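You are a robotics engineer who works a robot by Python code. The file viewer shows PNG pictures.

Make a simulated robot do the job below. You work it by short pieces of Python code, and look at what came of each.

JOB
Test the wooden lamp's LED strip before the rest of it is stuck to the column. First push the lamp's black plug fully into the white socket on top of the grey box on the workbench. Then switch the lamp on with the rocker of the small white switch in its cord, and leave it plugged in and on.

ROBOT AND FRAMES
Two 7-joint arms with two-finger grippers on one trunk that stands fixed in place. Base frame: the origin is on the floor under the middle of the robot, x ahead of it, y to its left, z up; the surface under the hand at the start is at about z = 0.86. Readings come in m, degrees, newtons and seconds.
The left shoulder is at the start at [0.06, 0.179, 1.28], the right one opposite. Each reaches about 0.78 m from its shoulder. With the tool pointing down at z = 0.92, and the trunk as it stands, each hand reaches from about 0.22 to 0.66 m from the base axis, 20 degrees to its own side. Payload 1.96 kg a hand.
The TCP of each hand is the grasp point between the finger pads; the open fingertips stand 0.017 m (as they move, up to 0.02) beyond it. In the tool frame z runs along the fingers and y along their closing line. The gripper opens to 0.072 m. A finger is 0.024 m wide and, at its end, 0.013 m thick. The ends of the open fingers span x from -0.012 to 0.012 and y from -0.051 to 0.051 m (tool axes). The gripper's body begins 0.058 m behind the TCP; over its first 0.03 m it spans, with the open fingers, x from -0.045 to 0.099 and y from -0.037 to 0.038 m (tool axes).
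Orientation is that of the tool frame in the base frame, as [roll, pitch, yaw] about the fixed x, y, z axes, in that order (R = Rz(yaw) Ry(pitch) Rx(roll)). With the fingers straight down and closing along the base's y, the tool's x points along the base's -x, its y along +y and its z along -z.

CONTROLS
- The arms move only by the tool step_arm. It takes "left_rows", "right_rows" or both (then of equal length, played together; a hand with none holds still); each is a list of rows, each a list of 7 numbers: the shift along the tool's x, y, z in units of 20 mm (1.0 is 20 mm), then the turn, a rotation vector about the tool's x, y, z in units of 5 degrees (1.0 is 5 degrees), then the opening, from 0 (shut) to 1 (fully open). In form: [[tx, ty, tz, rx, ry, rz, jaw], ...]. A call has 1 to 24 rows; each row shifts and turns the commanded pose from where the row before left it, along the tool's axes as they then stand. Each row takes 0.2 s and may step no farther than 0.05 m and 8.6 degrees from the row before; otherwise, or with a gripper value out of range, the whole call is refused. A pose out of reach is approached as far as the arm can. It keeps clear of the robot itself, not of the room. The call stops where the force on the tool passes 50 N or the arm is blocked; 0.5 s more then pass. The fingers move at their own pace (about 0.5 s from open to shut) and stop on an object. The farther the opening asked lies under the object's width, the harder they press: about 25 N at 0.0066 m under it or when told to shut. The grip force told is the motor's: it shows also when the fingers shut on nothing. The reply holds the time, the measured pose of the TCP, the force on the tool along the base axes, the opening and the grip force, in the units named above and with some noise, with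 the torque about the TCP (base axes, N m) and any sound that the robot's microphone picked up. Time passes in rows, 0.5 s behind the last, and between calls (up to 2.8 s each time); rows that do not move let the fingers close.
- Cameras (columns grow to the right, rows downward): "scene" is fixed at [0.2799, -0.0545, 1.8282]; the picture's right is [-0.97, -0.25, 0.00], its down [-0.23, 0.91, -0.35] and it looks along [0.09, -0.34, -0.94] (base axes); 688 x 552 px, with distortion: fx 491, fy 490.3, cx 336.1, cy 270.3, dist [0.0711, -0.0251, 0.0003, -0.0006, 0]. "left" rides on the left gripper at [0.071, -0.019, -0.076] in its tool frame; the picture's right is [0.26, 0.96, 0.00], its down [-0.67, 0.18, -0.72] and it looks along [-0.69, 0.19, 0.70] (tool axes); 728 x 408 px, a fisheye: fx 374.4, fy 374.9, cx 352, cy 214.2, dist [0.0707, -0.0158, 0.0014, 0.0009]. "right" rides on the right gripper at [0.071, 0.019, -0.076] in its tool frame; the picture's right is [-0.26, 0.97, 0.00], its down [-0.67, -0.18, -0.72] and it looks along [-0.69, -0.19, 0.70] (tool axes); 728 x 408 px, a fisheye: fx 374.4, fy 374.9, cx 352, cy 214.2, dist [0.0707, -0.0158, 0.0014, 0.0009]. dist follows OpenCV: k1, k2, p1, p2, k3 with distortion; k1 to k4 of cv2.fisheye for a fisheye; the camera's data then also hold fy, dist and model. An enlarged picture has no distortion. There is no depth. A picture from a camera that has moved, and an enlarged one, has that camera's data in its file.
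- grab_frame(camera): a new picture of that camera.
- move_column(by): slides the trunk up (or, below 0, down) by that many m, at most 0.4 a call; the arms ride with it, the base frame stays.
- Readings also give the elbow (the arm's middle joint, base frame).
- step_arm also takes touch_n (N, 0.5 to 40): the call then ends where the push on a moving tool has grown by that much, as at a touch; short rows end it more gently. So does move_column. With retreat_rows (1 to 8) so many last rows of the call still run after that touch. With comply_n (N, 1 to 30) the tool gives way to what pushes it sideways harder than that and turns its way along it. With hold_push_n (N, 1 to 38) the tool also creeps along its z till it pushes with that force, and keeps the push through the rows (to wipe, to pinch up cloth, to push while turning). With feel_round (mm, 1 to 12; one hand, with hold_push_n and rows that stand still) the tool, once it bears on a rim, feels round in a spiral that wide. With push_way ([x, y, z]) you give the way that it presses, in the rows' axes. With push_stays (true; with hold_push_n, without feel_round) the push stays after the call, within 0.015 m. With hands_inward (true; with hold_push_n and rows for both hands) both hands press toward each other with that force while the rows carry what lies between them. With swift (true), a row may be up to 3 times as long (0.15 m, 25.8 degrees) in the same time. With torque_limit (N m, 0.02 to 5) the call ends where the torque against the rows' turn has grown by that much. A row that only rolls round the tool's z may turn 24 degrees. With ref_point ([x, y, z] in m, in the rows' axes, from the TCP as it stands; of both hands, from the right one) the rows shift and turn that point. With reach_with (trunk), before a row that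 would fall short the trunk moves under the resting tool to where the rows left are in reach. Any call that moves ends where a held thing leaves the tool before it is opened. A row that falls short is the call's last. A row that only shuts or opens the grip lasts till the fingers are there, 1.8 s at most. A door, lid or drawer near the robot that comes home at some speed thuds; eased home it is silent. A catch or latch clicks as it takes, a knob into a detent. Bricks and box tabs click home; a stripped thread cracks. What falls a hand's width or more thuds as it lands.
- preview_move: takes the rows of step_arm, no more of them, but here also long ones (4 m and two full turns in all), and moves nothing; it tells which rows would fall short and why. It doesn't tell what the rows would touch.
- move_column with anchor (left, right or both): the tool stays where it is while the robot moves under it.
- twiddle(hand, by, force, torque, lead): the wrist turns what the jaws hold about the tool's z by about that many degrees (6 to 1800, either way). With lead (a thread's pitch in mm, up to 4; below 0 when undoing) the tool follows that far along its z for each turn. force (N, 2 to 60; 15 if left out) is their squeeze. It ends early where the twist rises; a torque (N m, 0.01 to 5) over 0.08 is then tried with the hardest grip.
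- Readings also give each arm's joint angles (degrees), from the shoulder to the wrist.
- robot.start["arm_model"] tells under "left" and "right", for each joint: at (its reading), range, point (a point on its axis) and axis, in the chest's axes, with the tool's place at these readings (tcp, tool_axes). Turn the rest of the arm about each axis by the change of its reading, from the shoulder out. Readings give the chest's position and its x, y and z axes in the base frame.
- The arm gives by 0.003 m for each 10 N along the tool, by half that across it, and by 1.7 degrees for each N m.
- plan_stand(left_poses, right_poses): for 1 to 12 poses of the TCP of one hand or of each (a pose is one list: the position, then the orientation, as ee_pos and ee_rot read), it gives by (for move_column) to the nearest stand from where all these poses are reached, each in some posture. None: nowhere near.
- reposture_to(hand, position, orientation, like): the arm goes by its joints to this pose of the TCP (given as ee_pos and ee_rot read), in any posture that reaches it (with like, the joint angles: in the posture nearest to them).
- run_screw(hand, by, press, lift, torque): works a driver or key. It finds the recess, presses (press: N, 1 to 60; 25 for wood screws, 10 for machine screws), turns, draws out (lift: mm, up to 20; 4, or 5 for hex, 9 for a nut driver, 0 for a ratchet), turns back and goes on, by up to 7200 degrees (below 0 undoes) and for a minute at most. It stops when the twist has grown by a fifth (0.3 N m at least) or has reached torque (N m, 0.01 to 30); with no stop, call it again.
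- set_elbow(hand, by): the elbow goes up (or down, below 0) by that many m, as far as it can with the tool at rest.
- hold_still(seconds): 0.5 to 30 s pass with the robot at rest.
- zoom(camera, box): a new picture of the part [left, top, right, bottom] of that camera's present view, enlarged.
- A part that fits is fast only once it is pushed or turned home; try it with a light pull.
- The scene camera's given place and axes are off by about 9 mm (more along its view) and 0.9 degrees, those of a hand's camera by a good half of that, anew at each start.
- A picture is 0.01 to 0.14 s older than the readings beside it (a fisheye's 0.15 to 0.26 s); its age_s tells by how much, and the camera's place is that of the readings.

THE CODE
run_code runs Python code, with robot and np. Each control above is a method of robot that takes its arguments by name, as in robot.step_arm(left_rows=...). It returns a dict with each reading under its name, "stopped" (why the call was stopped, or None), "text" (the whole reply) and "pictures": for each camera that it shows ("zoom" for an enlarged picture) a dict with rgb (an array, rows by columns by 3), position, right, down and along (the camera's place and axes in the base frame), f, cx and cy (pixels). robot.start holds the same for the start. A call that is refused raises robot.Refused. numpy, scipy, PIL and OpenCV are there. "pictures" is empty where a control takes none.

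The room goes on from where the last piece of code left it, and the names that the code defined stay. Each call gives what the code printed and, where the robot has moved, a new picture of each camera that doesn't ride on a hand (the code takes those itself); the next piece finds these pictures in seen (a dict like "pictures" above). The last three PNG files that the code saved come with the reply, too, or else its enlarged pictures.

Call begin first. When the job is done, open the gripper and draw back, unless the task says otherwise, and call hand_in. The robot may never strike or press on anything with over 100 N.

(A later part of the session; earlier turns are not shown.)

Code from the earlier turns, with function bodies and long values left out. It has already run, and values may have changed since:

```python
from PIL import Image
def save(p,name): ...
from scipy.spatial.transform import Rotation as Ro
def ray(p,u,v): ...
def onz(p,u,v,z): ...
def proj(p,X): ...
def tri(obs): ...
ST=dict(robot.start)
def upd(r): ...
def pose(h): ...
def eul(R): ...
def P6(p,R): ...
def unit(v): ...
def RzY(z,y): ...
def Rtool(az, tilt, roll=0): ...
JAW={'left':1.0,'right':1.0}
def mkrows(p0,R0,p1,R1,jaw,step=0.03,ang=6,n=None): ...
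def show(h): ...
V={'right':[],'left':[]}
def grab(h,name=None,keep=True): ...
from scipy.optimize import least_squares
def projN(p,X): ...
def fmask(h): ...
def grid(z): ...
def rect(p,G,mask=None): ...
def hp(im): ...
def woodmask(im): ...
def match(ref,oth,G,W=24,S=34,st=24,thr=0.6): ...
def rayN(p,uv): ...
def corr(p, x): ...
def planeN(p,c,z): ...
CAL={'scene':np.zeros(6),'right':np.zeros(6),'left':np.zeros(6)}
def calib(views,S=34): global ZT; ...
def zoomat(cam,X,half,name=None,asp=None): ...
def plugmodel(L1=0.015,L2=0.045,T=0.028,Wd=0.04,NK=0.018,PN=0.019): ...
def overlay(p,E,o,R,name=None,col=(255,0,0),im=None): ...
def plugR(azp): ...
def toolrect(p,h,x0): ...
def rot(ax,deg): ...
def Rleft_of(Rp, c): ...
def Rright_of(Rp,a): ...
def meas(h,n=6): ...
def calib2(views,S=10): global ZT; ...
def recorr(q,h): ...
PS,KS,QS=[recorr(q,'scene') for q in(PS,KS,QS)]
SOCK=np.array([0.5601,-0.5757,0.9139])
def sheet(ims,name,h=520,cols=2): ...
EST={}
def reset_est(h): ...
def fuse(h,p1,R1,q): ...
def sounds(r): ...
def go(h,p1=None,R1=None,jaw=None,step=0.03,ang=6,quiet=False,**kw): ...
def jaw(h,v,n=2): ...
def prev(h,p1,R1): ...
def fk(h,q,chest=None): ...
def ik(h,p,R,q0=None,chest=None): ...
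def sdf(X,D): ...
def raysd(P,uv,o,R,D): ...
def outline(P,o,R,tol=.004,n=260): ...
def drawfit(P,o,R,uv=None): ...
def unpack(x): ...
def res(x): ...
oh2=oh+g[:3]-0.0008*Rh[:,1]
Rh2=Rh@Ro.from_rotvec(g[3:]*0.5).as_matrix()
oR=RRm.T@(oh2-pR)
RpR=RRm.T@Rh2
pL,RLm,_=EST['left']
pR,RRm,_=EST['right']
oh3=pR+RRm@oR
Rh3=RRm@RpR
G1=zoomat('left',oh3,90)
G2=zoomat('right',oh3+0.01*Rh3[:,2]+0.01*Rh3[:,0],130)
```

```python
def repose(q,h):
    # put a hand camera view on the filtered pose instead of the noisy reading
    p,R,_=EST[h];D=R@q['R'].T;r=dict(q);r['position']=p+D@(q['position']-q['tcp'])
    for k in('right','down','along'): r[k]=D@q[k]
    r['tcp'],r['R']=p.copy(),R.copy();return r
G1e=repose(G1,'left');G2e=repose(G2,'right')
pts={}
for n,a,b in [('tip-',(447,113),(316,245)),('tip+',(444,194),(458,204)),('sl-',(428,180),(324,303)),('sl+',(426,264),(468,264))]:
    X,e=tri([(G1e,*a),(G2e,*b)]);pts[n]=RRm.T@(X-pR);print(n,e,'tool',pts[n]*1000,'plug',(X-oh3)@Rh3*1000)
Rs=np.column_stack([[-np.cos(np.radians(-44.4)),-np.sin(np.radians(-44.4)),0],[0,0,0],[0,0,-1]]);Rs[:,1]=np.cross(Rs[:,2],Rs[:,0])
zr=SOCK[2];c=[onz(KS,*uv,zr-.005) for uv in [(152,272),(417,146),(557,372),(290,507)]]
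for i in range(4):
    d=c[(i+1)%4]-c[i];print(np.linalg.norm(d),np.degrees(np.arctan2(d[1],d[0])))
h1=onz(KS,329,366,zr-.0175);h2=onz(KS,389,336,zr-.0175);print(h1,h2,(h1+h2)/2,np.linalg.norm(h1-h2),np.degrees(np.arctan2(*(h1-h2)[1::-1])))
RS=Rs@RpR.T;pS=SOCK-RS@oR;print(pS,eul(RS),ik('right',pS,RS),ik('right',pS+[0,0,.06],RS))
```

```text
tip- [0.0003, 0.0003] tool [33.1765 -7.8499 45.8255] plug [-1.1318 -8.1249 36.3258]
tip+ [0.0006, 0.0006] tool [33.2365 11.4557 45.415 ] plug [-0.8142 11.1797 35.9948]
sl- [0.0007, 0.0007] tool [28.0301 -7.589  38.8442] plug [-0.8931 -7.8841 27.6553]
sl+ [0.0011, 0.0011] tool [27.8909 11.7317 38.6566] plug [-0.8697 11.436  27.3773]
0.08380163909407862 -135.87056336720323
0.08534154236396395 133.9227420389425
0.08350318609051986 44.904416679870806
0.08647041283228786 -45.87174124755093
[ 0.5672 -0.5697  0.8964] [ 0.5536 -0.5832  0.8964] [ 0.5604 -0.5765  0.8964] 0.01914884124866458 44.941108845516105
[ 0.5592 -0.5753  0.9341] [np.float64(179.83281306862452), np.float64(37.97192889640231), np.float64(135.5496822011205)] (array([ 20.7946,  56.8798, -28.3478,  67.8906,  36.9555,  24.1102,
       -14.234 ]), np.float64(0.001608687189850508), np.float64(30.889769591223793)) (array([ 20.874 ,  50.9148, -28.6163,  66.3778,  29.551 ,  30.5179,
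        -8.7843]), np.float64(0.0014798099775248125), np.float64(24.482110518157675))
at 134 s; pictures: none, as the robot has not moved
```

```python
oR=oR+RpR@np.array([-0.001,0.0016,0.0008])
def sockR(az):
    R=np.column_stack([[-np.cos(np.radians(az)),-np.sin(np.radians(az)),0],[0,0,0],[0,0,-1]]);R[:,1]=np.cross(R[:,2],R[:,0]);return R
Rs=sockR(-44.9);RS=Rs@RpR.T;pS=SOCK-RS@oR;print(pS)
m1=np.array([0.50,-0.42,1.03]);Rm=sockR(-15)@RpR.T
prev('right',m1,Rm)
go('right',m1,Rm,step=0.012,ang=3)
save(robot.grab_frame(camera='scene')['pictures']['scene'],'a.png')
prev('right',pS+[0,0,0.07],RS)
go('right',pS+[0,0,0.07],RS,step=0.012,ang=3)
grab('right','b.png',keep=False);
```

```text
[ 0.5573 -0.5758  0.9349]
right every row is in reach
right pos [0.4993, -0.4181, 1.0306] rot [179.6, 38.1, 165.0] F [-0.6, -0.8, -0.2] T [0.01, -0.03, 0.02] open 0.0379 grip 23.1 q [37.6, 16.8, 5.4, 108.1, 28.6, 20.8, -41.9] elb [0.1494, -0.2458, 1.3293]
  err mm [-0.7  1.9  0.6] est [ 0.4995 -0.4186  1.0304] deg 0.3
right every row is in reach
right pos [0.5585, -0.5767, 1.0049] rot [-179.7, 38.2, 135.5] F [-0.2, -0.9, 0.3] T [0.02, -0.01, 0.0] open 0.0379 grip 23.7 q [24.9, 47.5, -21.0, 67.3, 18.0, 29.8, -2.2] elb [0.2536, -0.2794, 1.2427]
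  err mm [ 1.1747 -0.9318 -0.0296] est [ 0.5582 -0.5764  1.0049] deg 0.46
at 141 s; pictures: scene, a.png, b.png
```

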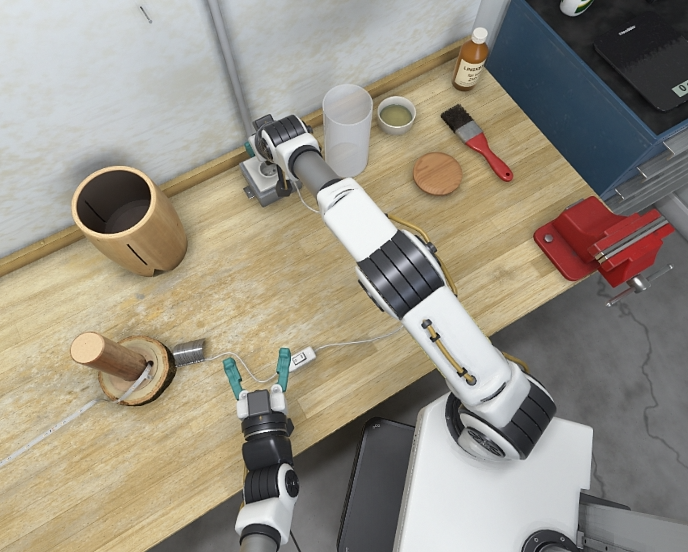

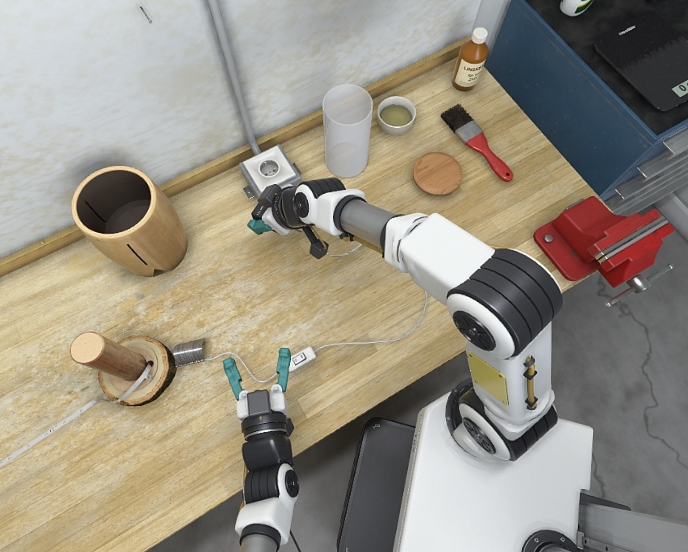

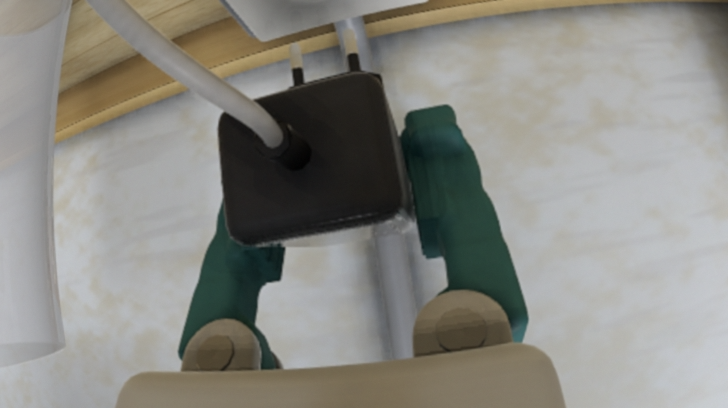

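```python
go('right',pS+[0,0,0.050],RS,step=0.005,touch_n=3)
go('right',pS+[0,0,0.041],RS,step=0.003,touch_n=3)
tl=np.array([0.56,-0.29,1.0]);Rl=Rtool(-92,40)
print(ik('left',tl,Rl));prev('left',tl,Rl)
pR,RRm,_=EST['right'];oh3=pR+RRm@oR;Rh3=RRm@RpR
def sockE():
    E=[]
    for r,z in[(.0195,0),(.0225,0)]:
        for k in range(36):
            a,b=np.radians([10*k,10*k+10]);E.append(([r*np.cos(a),r*np.sin(a),z],[r*np.cos(b),r*np.sin(b),z]))
    E.append(([-.0195,0,0],[.0195,0,0]));E.append(([0,-.0195,0],[0,.0195,0]))
    return np.array(E)
ES=sockE()
I1=repose(zoomat('right',SOCK+[0,0,0.018],110),'right')
overlay(I1,ES,SOCK,Rs,'a.png',col=(0,0,255),im=drawfit(I1,oh3,Rh3))
I2=zoomat('scene',SOCK,45);overlay(I2,ES,SOCK,Rs,'b.png',col=(0,0,255),im=drawfit(I2,oh3,Rh3));
```

```text
right pos [0.5571, -0.5764, 0.986] rot [179.8, 37.6, 134.8] F [0.1, -0.3, 0.1] T [0.02, -0.04, -0.02] open 0.0379 grip 22.5 q [25.3, 49.1, -20.5, 67.8, 18.4, 28.2, -2.0] elb [0.2588, -0.2871, 1.2327]
  err mm [-0.2253 -0.6318  1.0704] est [ 0.5572 -0.576   0.9854] deg 0.44
right pos [0.5556, -0.5754, 0.9761] rot [179.8, 37.6, 134.8] F [-0.9, 0.1, -0.4] T [0.01, -0.01, 0.0] open 0.0379 grip 22.8 q [25.3, 49.5, -20.2, 68.5, 18.5, 27.0, -2.2] elb [0.2604, -0.2871, 1.2314]
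  err mm [-1.7253  0.3682  0.1704] est [ 0.5568 -0.5757  0.976 ] deg 0.44
(array([-26.7067,  73.1931,  35.7398,  26.697 ,  -0.0049,  55.    ,
       -60.452 ]), np.float64(22.95916161835508), np.float64(1.5587886537105078e-10))
left left hand would fall short: row 7 (row 7: joint 6 at its end (1 is at the shoulder); short by 0.024 m and 7.0 degrees; no clear posture reaches the last pose from here; it does with the tool turned by [-22.0, -15.0, 14.0] degrees about the base axes; with reach_with the robot looks for a place from which the rows are in reach)
at 145 s; pictures: scene, a.png, b.png
```

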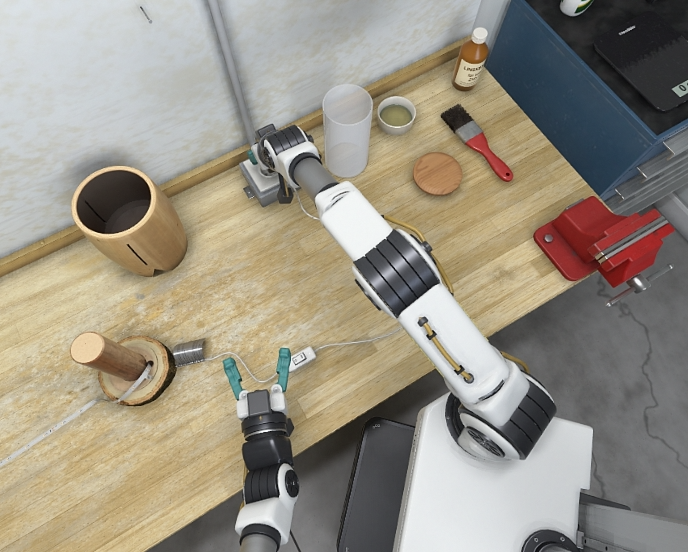

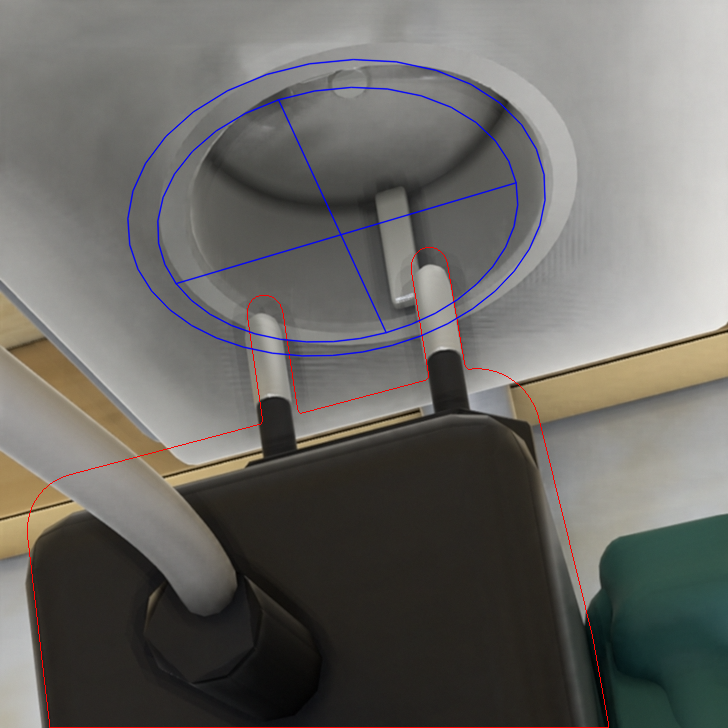

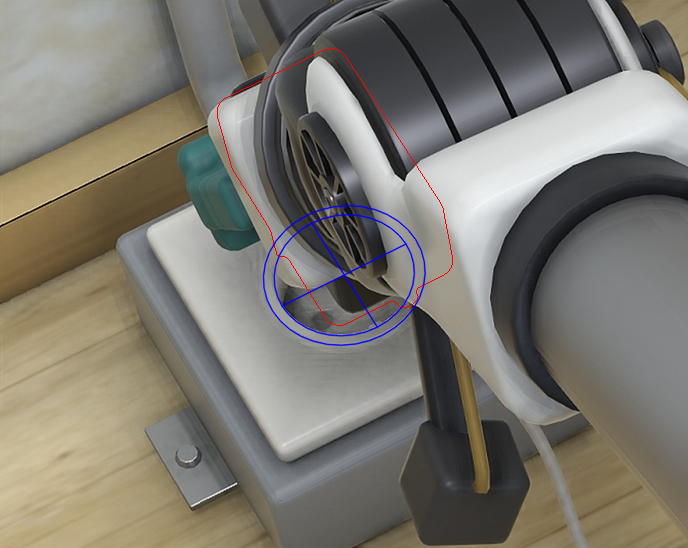

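```python
MOUNT={}
for h in('left','right'):
    T=np.array([p['R'].T@(p['position']-p['tcp']) for p in V[h]]);Rr=Ro.from_matrix([p['R'].T@np.column_stack([p['right'],p['down'],p['along']]) for p in V[h]])
    print(h,T.mean(0),T.std(0)*1000,np.degrees((Rr*Rr.mean().inv()).as_rotvec().std(0)))
    C=Rr.mean().as_matrix();MOUNT[h]=(T.mean(0)+C@CAL[h][:3],C@Ro.from_rotvec(CAL[h][3:]).as_matrix())
def mount(q,h,p=None,R=None):
    if p is None: p,R,_=EST[h]
    r=dict(q);r['position']=p+R@MOUNT[h][0];r['right'],r['down'],r['along']=(R@MOUNT[h][1]).T;r['tcp'],r['R']=p.copy(),R.copy();return r
for q,h in[(G2e,'right'),(I1,'right'),(G1e,'left')]:
    m=mount(q,h,q['tcp'],q['R']);print((m['position']-q['position'])*1000,np.degrees(np.cross(m['along'],q['along'])))
I0=np.zeros(3);Id=np.eye(3)
Gt=mount(G2,'right',I0,Id);It=mount(I1,'right',I0,Id)
for a,b in[((316,245),(266,330)),((458,204),(432,282)),((324,303),(274,400)),((468,264),(445,353))]:
    print(np.degrees(ray(Gt,*a)[1]-ray(It,*b)[1]))
sheet([drawfit(Gt,oR,RpR),drawfit(It,oR,RpR)],'a.png',h=700)
```

```text
left [ 0.0719 -0.0197 -0.076 ] [0.4804 1.1121 0.9278] [0.0669 0.0625 0.0577]
right [ 0.0711  0.0185 -0.0744] [1.1299 0.9974 0.7203] [0.0712 0.0946 0.068 ]
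[ 1.7578 -0.7198  0.3463] [0.0024 0.0931 0.183 ]
[-1.2447 -1.0505 -2.1572] [ 0.0732  0.0551 -0.0345]
[ 0.1007 -0.9328 -0.7166] [0.0807 0.0764 0.0141]
[-0.0358 -0.0929 -0.0349]
[-0.0436 -0.0386 -0.018 ]
[ 0.0099 -0.0093  0.0014]
[-0.0151 -0.092  -0.0152]
at 145 s; pictures: a.png
```

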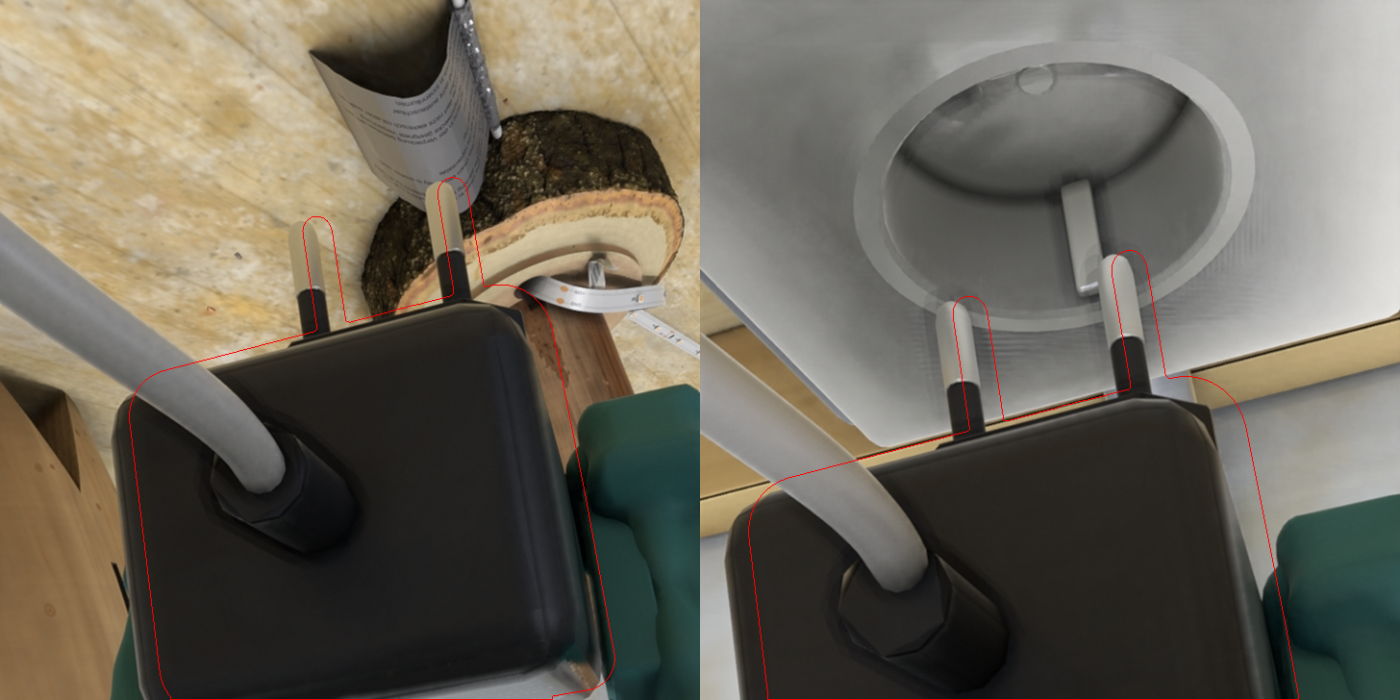

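```python
for tl,az,ti in [([0.50,-0.25,1.0],-88,45),([0.52,-0.26,0.99],-88,50),([0.54,-0.27,0.98],-85,50),([0.55,-0.28,0.98],-80,55),([0.53,-0.28,0.98],-85,55)]:
    Rl=Rtool(az,ti);q=ik('left',np.array(tl),Rl);m=mount(V['left'][0],'left',np.array(tl),Rl)
    print(tl,az,ti,q[0].round(0),round(q[1],1),m['position'],projN(m,SOCK));prev('left',tl,Rl)
```

```text
[0.5, -0.25, 1.0] -88 45 [ -3.  66.  64.  65. -26.  42. -45.] 0.0 [ 0.4736 -0.1423  1.0023] [357.8201 142.7041]
left every row is in reach
[0.52, -0.26, 0.99] -88 50 [ -4.  73.  67.  58. -27.  41. -51.] 0.0 [ 0.4936 -0.1525  0.9828] [347.18   121.8646]
left every row is in reach
[0.54, -0.27, 0.98] -85 50 [ -36.   62.   -7.   49. -119.  -50.   96.] 0.0 [ 0.508  -0.164   0.9728] [315.4582 122.446 ]
left every row is in reach
[0.55, -0.28, 0.98] -80 55 [ -35.   62.   -3.   51. -114.  -43.   93.] 0.0 [ 0.5091 -0.1782  0.9634] [289.2686  89.8479]
left every row is in reach
[0.53, -0.28, 0.98] -85 55 [ -6.  79.  72.  55. -31.  37. -50.] 0.0 [ 0.4981 -0.175   0.9634] [331.3135  99.4617]
left every row is in reach
at 145 s; pictures: scene
```

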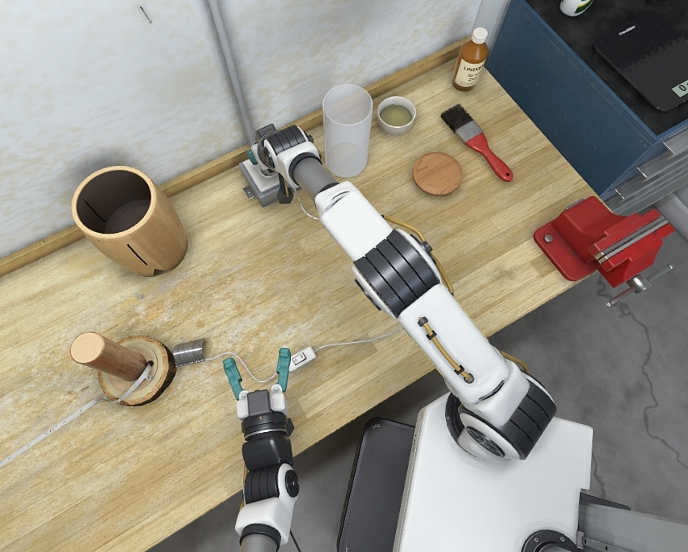

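```python
go('left',[0.54,-0.27,0.99],Rtool(-85,50),step=0.015,ang=4)
upd(robot.hold_still(seconds=1))
J1=mount(zoomat('left',SOCK+[0,0,0.012],40,'a.png'),'left')
I1=mount(zoomat('right',SOCK+[0,0,0.012],100,'b.png'),'right')
print(J1['f'],I1['f'])
```

```text
left pos [0.542, -0.2708, 0.9899] rot [-179.8, 50.0, 94.9] F [-0.3, 0.3, 0.3] T [0.01, 0.02, 0.0] open 0.0722 grip 0.0 q [-6.4, 83.7, 84.4, 49.6, -51.0, 48.0, -41.6] elb [0.323, 0.111, 1.1054]
  err mm [ 2.  -0.8 -0.1] est [ 0.5414 -0.2706  0.9899] deg 0.28
2715.7 1211.5
at 149 s; pictures: scene, a.png, b.png
```

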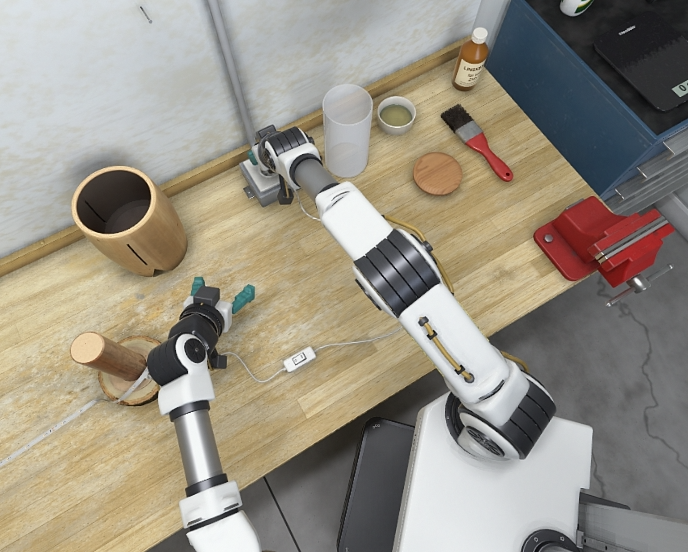

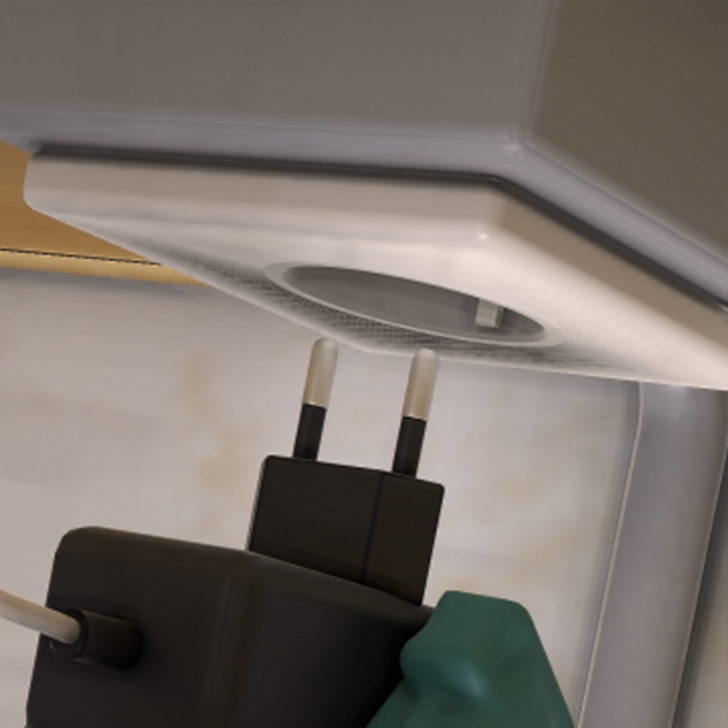

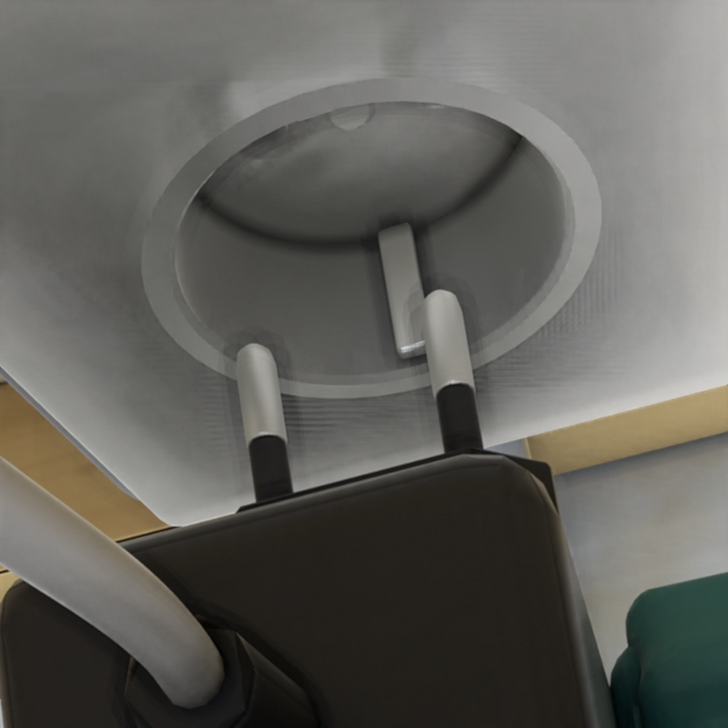

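```python
inner=[(175,255),(230,157),(300,120),(380,102),(450,107),(520,133),(563,180),(574,225),(552,283),(500,335),(420,374),(330,384),(200,325)]
outer=[(141,265),(165,190),(240,122),(330,86),(400,77),(480,88),(560,130),(595,180),(602,215),(575,290),(500,358),(400,394),(330,398),(215,370),(160,318)]
innerL=[(279,272),(320,267),(400,277),(480,297),(547,332),(500,341),(420,331),(340,307)]
def rimres(x):
    r=[]
    for P,pts,rad,w in[(I1,inner,x[3],1),(I1,outer,x[4],1),(J1,innerL,x[3],.3)]:
        for u,v in pts: r.append(w*(np.linalg.norm(onz(P,u,v,x[2])[:2]-x[:2])-rad)*1000)
    return r
s=least_squares(rimres,np.r_[SOCK,.0195,.0225],x_scale=.001);print(s.x,np.round(s.fun,2))
print('centre by tri',tri([(I1,*projN(I1,s.x[:3])),(J1,413,303)]))
SK2=s.x[:3]
pp={}
for n,a,b in [('tip-',(324,352),(255,361)),('tip+',(425,362),(442,308)),('sl-',(314,404),(267,440)),('sl+',(414,417),(455,389))]:
    X,e=tri([(J1,*a),(I1,*b)]);pp[n]=X;print(n,e,X,'socket frame',(X-SK2)@Rs*1000)
pR,RRm,_=EST['right'];print('model',(pR+RRm@oR+RRm@RpR@np.array([0,0,.034])-SK2)@Rs*1000)
sheet([overlay(P,ES,SK2,Rs,col=(0,0,255)) for P in(I1,J1)],'a.png',h=700)
```

```text
[ 0.561  -0.574   0.9144  0.0195  0.0222] [-0.22  0.29  0.17  0.23  0.07  0.11  0.01  0.06 -0.36 -0.46 -0.02  0.
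 -0.55  0.17 -0.02 -0.15 -0.13 -0.09 -0.22 -0.2  -0.07  0.08 -0.03  0.29
  0.33  0.    0.11 -0.07  0.15  0.    0.33  0.55  0.25  0.12  0.74  0.09]
centre by tri (array([ 0.561 , -0.5742,  0.9142]), [0.0001, 0.0001])
tip- [0.0003, 0.0003] [ 0.5499 -0.5804  0.9231] socket frame [  3.3481 -12.3222  -8.6837]
tip+ [0.0003, 0.0003] [ 0.5633 -0.5676  0.9228] socket frame [ 2.8994  6.2093 -8.4056]
sl- [0.0001, 0.0001] [ 0.55   -0.5807  0.931 ] socket frame [  3.0018 -12.4846 -16.5185]
sl+ [0.0003, 0.0003] [ 0.5633 -0.5677  0.9309] socket frame [  2.7917   6.1077 -16.488 ]
model [ 0.0043 -2.1003 -6.5185]
at 149 s; pictures: a.png
```

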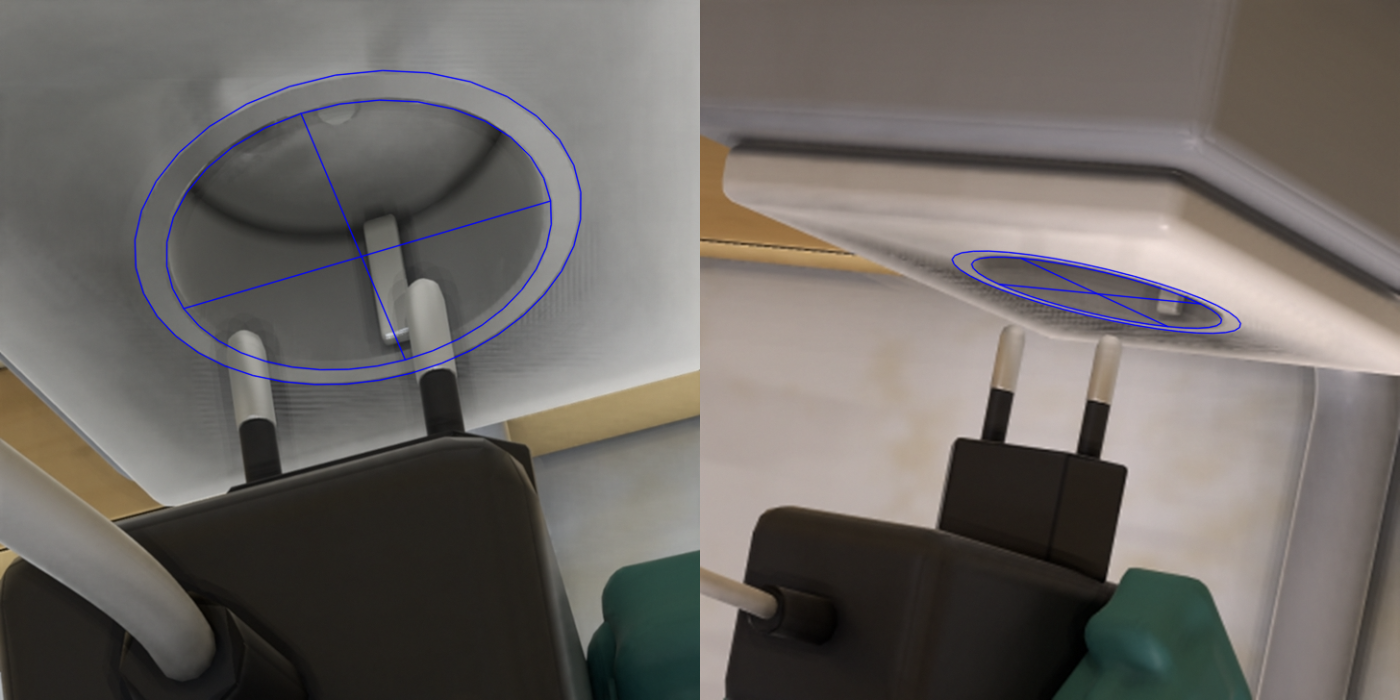

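```python
pR,RRm,_=EST['right']
mid_=np.mean(list(pp.values()),0)
# in-hand offset from the measure: mean of the four points lies 0.030 along the pins
oR=RRm.T@(mid_-pR)-RpR@np.array([0,0,0.030]);print(oR)
tgt=pR+Rs@np.array([-0.003,0.0031,0.004])
go('right',tgt,RS,step=0.002,touch_n=3)
upd(robot.hold_still(seconds=1))
J2=mount(zoomat('left',SK2+[0,0,0.018],45),'left');I2=mount(zoomat('right',SK2+[0,0,0.012],100),'right')
pR,RRm,_=EST['right'];o=pR+RRm@oR;Rr=RRm@RpR
overlay(J2,ES,SK2,Rs,'a.png',col=(0,0,255),im=drawfit(J2,o,Rr));overlay(I2,ES,SK2,Rs,'b.png',col=(0,0,255),im=drawfit(I2,o,Rr))
print((o-SK2)@Rs*1000,np.degrees(Ro.from_matrix(Rs.T@Rr).as_rotvec()))
```

```text
[0.0126 0.0009 0.0143]
right pos [0.5611, -0.5743, 0.9731] rot [179.6, 38.2, 134.6] F [1.1, -0.8, 0.2] T [-0.02, -0.01, 0.01] open 0.0379 grip 23.7 q [25.1, 50.4, -20.1, 68.2, 18.7, 26.0, -1.8] elb [0.2629, -0.2854, 1.2267]
  err mm [0.012  1.2725 1.1161] est [ 0.5611 -0.5752  0.9723] deg 0.42
[  0.1198   0.2221 -38.8108] [-0.0473 -0.0594  0.0795]
at 150 s; pictures: scene, a.png, b.png
```

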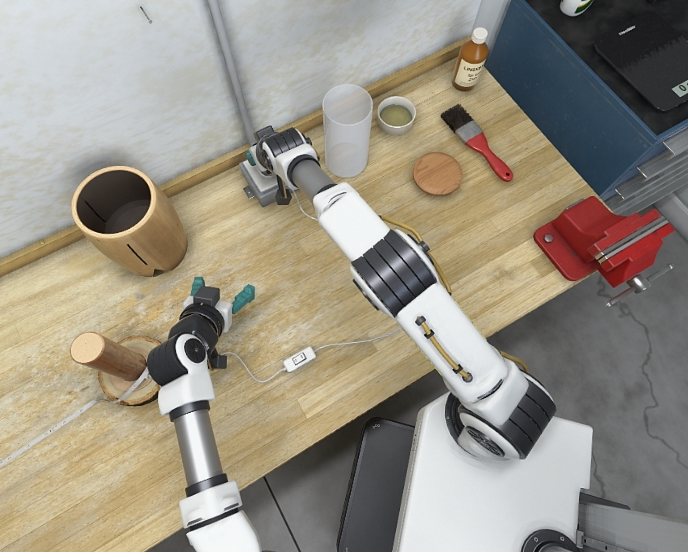

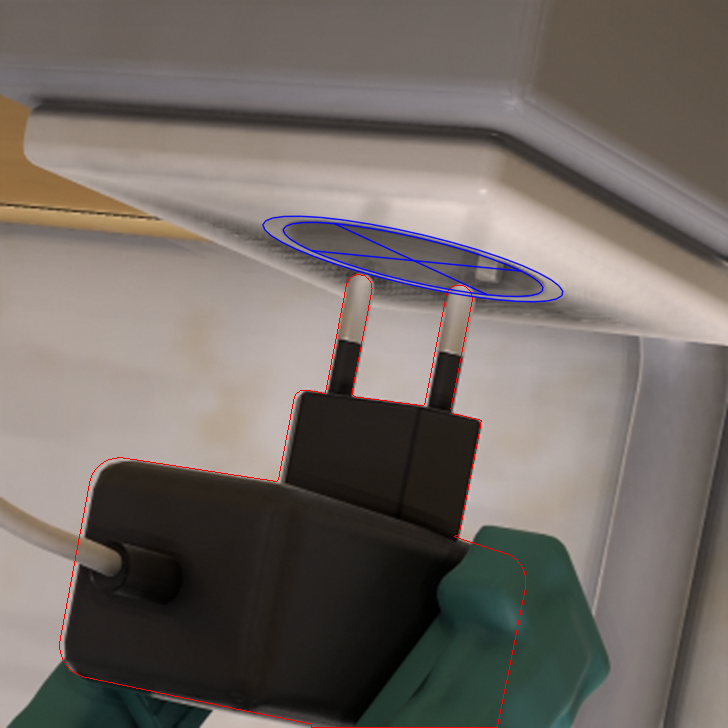

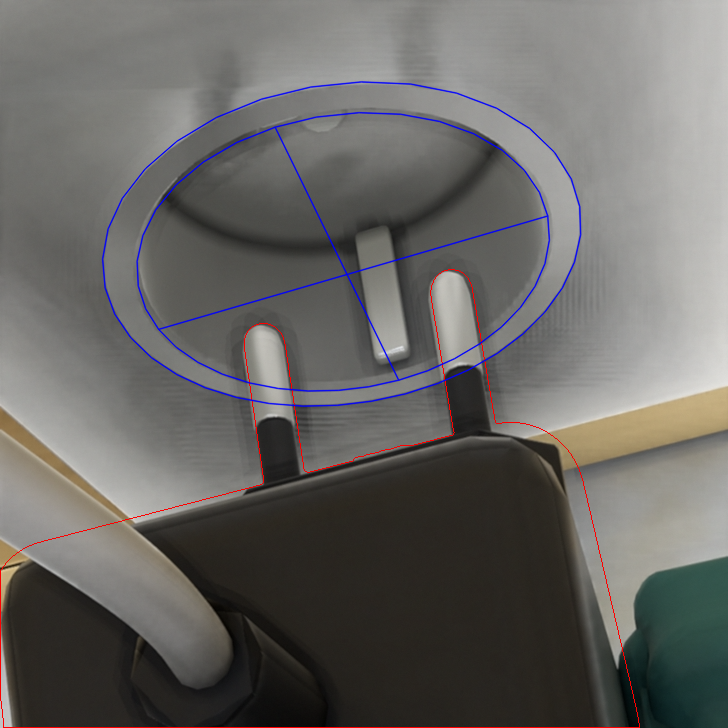

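```python
def look_ins(tag=''):
    upd(robot.hold_still(seconds=0.7))
    J=mount(zoomat('left',SK2+[0,0,0.012],45),'left');I=mount(zoomat('right',SK2+[0,0,0.004],100),'right')
    pR,RRm,_=EST['right'];o=pR+RRm@oR;Rr=RRm@RpR
    overlay(J,ES,SK2,Rs,'a.png',col=(0,0,255),im=drawfit(J,o,Rr));overlay(I,ES,SK2,Rs,'b.png',col=(0,0,255),im=drawfit(I,o,Rr))
    print('plug root in socket frame',(o-SK2)@Rs*1000,np.degrees(Ro.from_matrix(Rs.T@Rr).as_rotvec()));show('right');return J,I
pR,RRm,_=EST['right']
go('right',pR+[0,0,-0.016],RS,step=0.002,touch_n=3)
J3,I3=look_ins()
```

```text
STOPPED stopped in row 7 (right hand): the force on the tool changed by as much as was asked; the commanded pose now lies on the row's line, as far along as the tool got
right pos [0.5613, -0.5752, 0.9637] rot [179.5, 38.4, 134.7] F [0.5, -0.6, 0.1] T [-0.03, -0.07, -0.1] open 0.0379 grip 23.1 q [25.6, 50.9, -19.3, 68.7, 18.9, 24.6, -2.4] elb [0.2609, -0.2871, 1.2243]
  err mm [0.2089 0.0422 7.4263] est [ 0.5613 -0.5752  0.9637] deg 0.52
plug root in socket frame [ -0.1224   0.4711 -30.2344] [-0.2599 -0.4291  0.1439]
right pos [0.5612, -0.5751, 0.9637] rot [179.5, 38.5, 134.8] F [0.9, 0.9, -0.9] T [-0.04, -0.06, -0.07] open 0.0379 grip 22.5 q [25.5, 50.9, -19.4, 68.9, 18.9, 24.4, -2.4] elb [0.2609, -0.2871, 1.2243]
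at 153 s; pictures: scene, a.png, b.png
```

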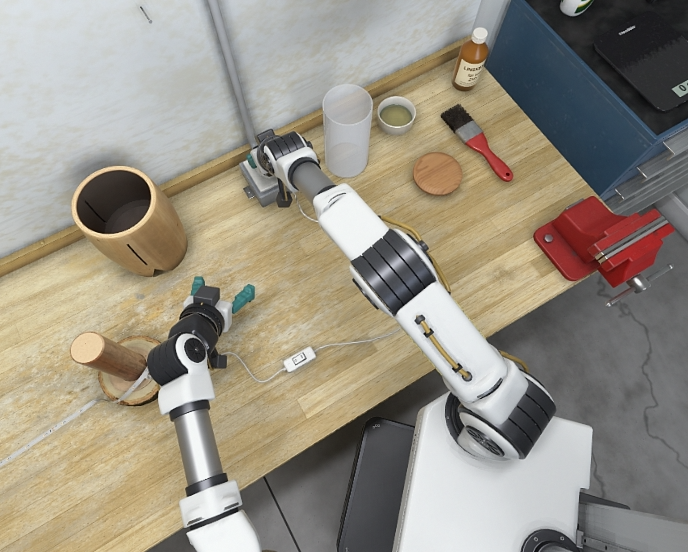

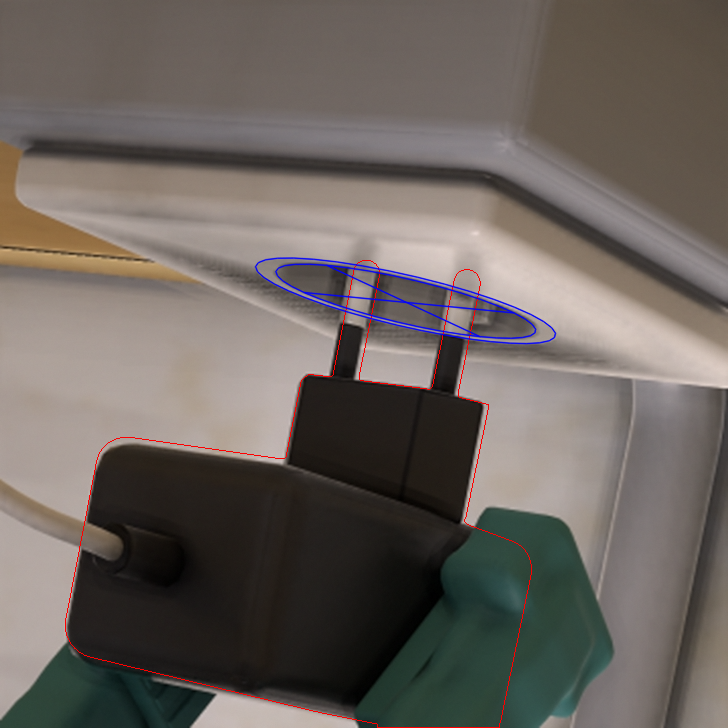

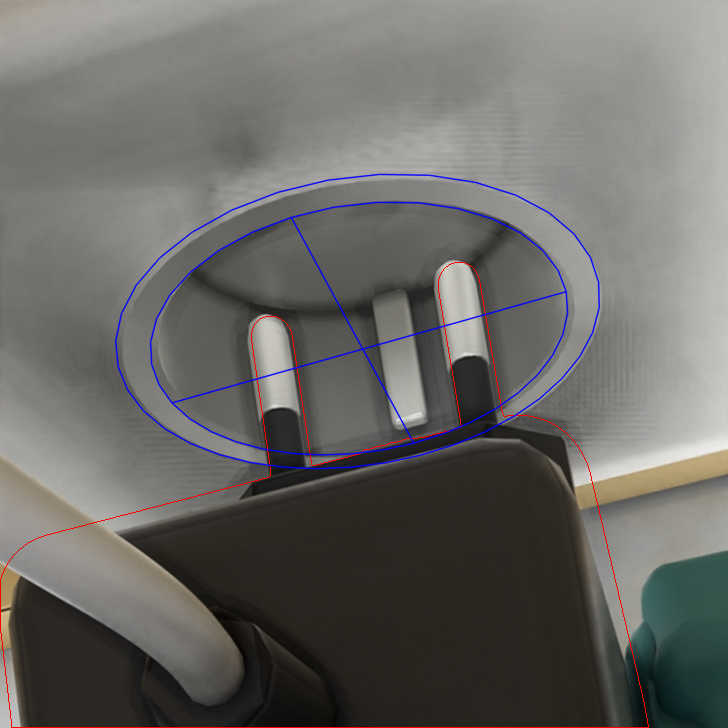

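```python
for i in range(3):
    upd(robot.hold_still(seconds=2));print(ST['right_wrist_force'],ST['right_torque'])
zoomat('left',SK2+[-0.05,0.05,0.05],130,'a.png')
zoomat('scene',SK2+[-0.05,0.05,0.05],80,'b.png')
grab('right','c.png',keep=False);
```

```text
[0.9, -0.9, 0.6] [-0.01, -0.01, -0.07]
[0.3, -0.6, 0.6] [0.0, -0.03, -0.05]
[-0.7, 0.6, -0.4] [-0.03, -0.05, -0.05]
at 160 s; pictures: scene, a.png, b.png, c.png
```

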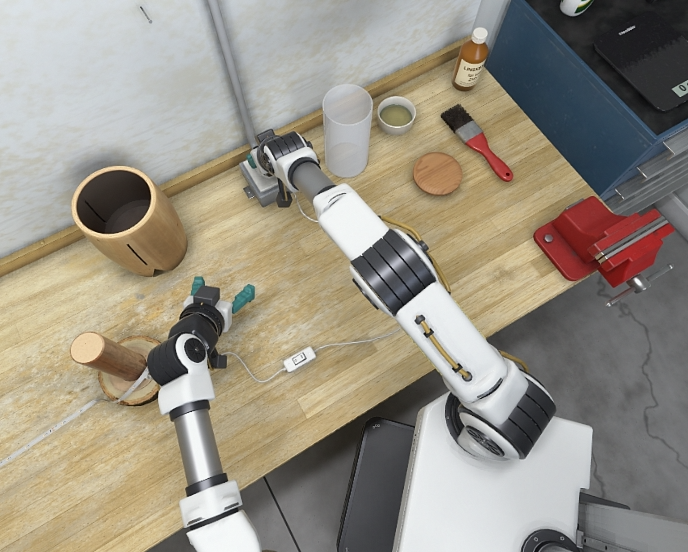

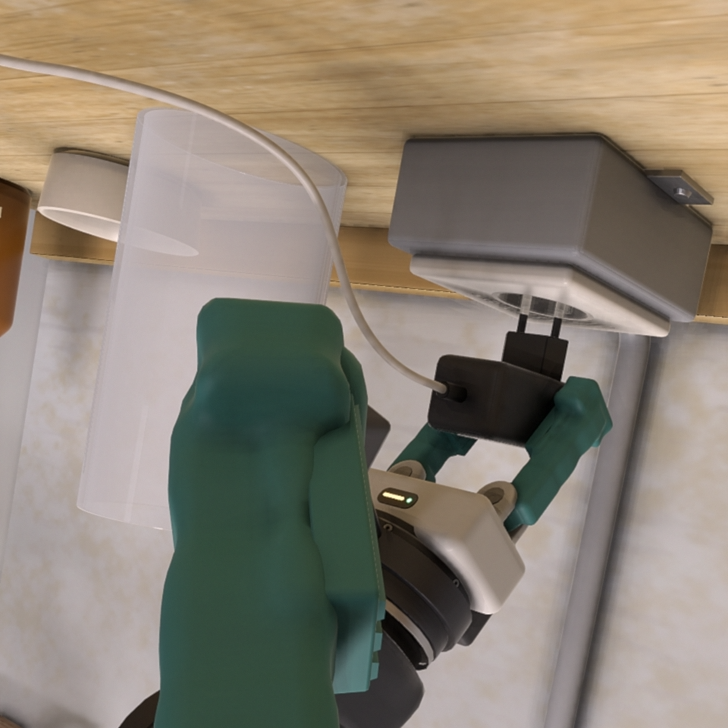

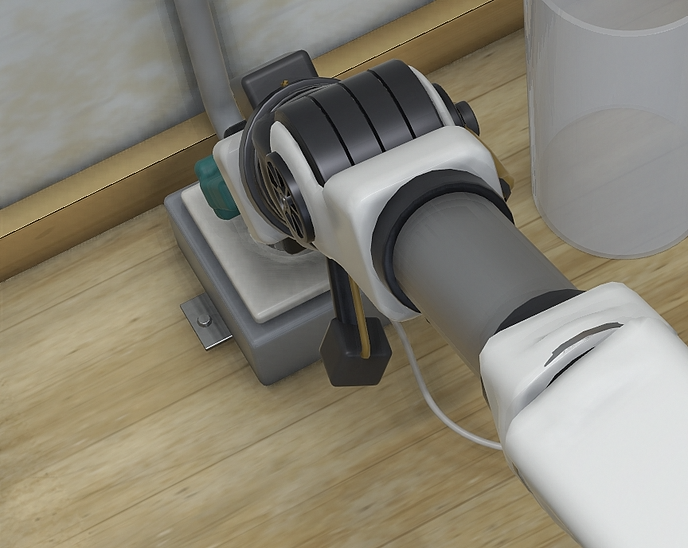

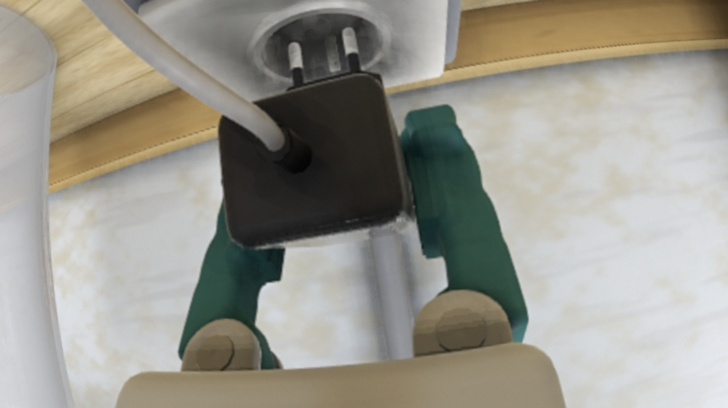

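```python
def stepw(h,d,rv=(0,0,0),hold=2,**kw):
    # world shift d (m) and world rotvec (deg), then still rows
    R=EST[h][1];row=[float(x) for x in list(R.T@np.array(d,float)/0.02)+list(R.T@np.array(rv,float)/5)+[JAW[h]]]
    r=upd(robot.step_arm(**{h+'_rows':[row]+[[0,0,0,0,0,0,JAW[h]]]*hold},**kw));sounds(r)
    if r['stopped']: print('STOPPED',r['stopped'])
    reset_est(h);return r
def rep():
    p,R=pose('right');o=p+R@oR;F=np.array(ST['right_wrist_force']);T=np.array(ST['right_torque'])
    print('root',((o-SK2)@Rs*1000).round(1),'rot',np.degrees(Ro.from_matrix(Rs.T@R@RpR).as_rotvec()).round(1),'F',(F@Rs).round(1),'T',(T@Rs).round(2),'open',ST['right_opening']);return F@Rs
for i in range(5):
    stepw('right',[0,0,-0.001]);F=rep()
    if np.linalg.norm(F)>8:break
```

```text
root [  0.3   0.4 -30.2] rot [-0.2 -0.5  0.1] F [-1.6 -1.1 -0.5] T [ 0.06 -0.11  0.06] open 0.0379
root [  0.1   0.7 -30.2] rot [-0.  -0.3 -0.1] F [ 0.8  0.1 -3.7] T [-0.03 -0.    0.09] open 0.0379
root [ -0.4  -0.3 -29. ] rot [ 0.3 -0.3  0.2] F [-1.9  0.1 -2.2] T [ 0.04 -0.12  0.02] open 0.0379
root [ -0.5  -0.4 -28.7] rot [ 0.3 -0.2  0.2] F [ 0.4 -0.5 -3.5] T [ 0.01 -0.02  0.05] open 0.0379
root [ -0.2   0.3 -26.9] rot [ 0.2 -0.2  0.1] F [-1.2 -0.1 -3.5] T [-0.01 -0.05  0.07] open 0.0379
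at 163 s; pictures: scene
```

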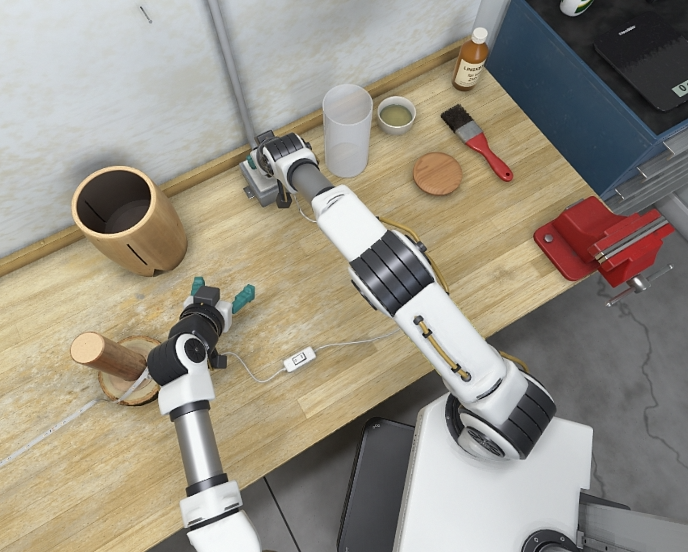

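```python
for i in range(5):
    stepw('right',[0,0,-0.002]);F=rep()
    if np.linalg.norm(F)>12:break
J4,I4=look_ins()
```

```text
root [ -0.1  -0.  -25.6] rot [ 0.2 -0.2  0.1] F [-0.8  0.4 -3.5] T [ 0.   -0.01  0.06] open 0.0379
root [ -0.   -0.  -25.1] rot [ 0.2 -0.3  0.3] F [-0.1 -0.8 -5.2] T [-0.01 -0.07  0.11] open 0.0379
root [ -0.8  -0.2 -22.8] rot [ 0.1 -0.4  0.3] F [-1.3  0.4 -7.6] T [-0.02 -0.04  0.16] open 0.0379
root [ -0.2   0.8 -23.5] rot [ 0.1 -0.5  0.3] F [  0.1   0.4 -10.6] T [ 0.01 -0.06  0.11] open 0.0379
root [ -0.3   1.2 -22.6] rot [ 0.2 -0.5  0.1] F [ -0.6   0.7 -11.7] T [ 0.01 -0.08  0.1 ] open 0.0379
plug root in socket frame [ -0.2975   1.1627 -22.6247] [ 0.2101 -0.528   0.115 ]
right pos [0.562, -0.5747, 0.9561] rot [-179.9, 38.5, 134.9] F [0.6, 0.1, 13.5] T [-0.05, -0.06, -0.08] open 0.0379 grip 23.6 q [25.2, 52.3, -19.6, 68.4, 18.8, 23.4, -1.8] elb [0.2653, -0.288, 1.2208]
at 168 s; pictures: scene, a.png, b.png
```

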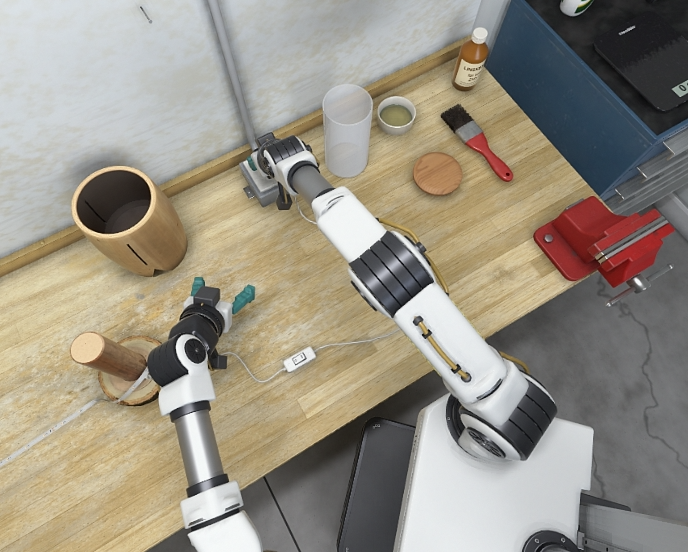

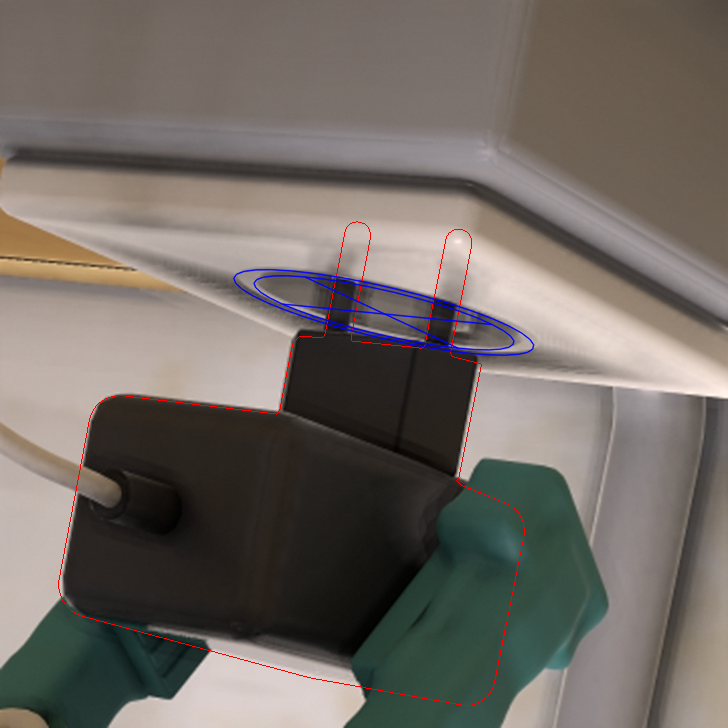

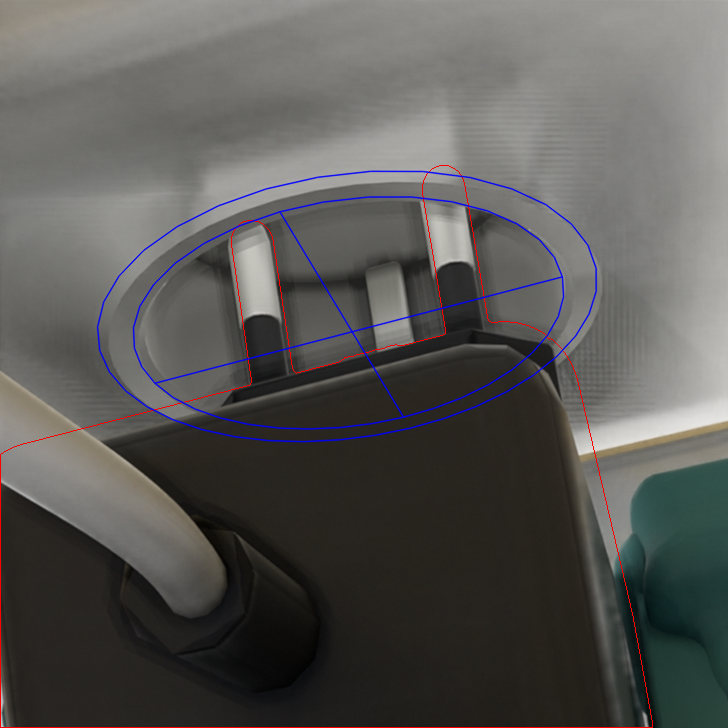

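```python
for i in range(2):
    stepw('right',[0,0,0],rv=[0,0,-0.3],hold=3);F=rep()
for i in range(4):
    stepw('right',[0,0,-0.002],hold=3);F=rep()
    if np.linalg.norm(F)>24:break
J5,I5=look_ins()
```

```text
root [ -0.4   1.1 -22.4] rot [-0.1 -0.5  0.3] F [  1.1  -1.6 -13.1] T [ 0.11 -0.06  0.06] open 0.0379
root [ -0.4   1.1 -22.4] rot [-0.1 -0.5  0.3] F [  0.5  -2.5 -12.7] T [ 0.08 -0.02  0.07] open 0.0379
root [  0.2   0.8 -18.8] rot [-0.  -0.3  0.5] F [ 0.9 -1.2 -9.8] T [ 0.06 -0.03  0.11] open 0.0379
root [  0.1   0.4 -18.3] rot [-0.2 -0.3  0.4] F [ 1.8  0.6 -9.6] T [-0.04  0.01  0.06] open 0.0379
root [ -0.2  -0.5 -16.7] rot [-0.2 -0.5  0.2] F [ 0.8  0.6 -9.2] T [ 0.   -0.01  0.08] open 0.0379
root [ -0.1   0.2 -14.6] rot [-0.1 -0.4  0.5] F [  0.8  -1.9 -10.3] T [0.03 0.   0.04] open 0.0379
plug root in socket frame [ -0.0567   0.2124 -14.6316] [-0.102  -0.4287  0.4676]
right pos [0.5611, -0.5753, 0.9481] rot [179.8, 38.5, 134.7] F [-1.8, -0.1, 9.0] T [-0.07, 0.02, -0.05] open 0.0379 grip 23.1 q [25.5, 53.1, -19.2, 68.3, 19.0, 22.8, -1.8] elb [0.2693, -0.2874, 1.2192]
at 174 s; pictures: scene, a.png, b.png
```

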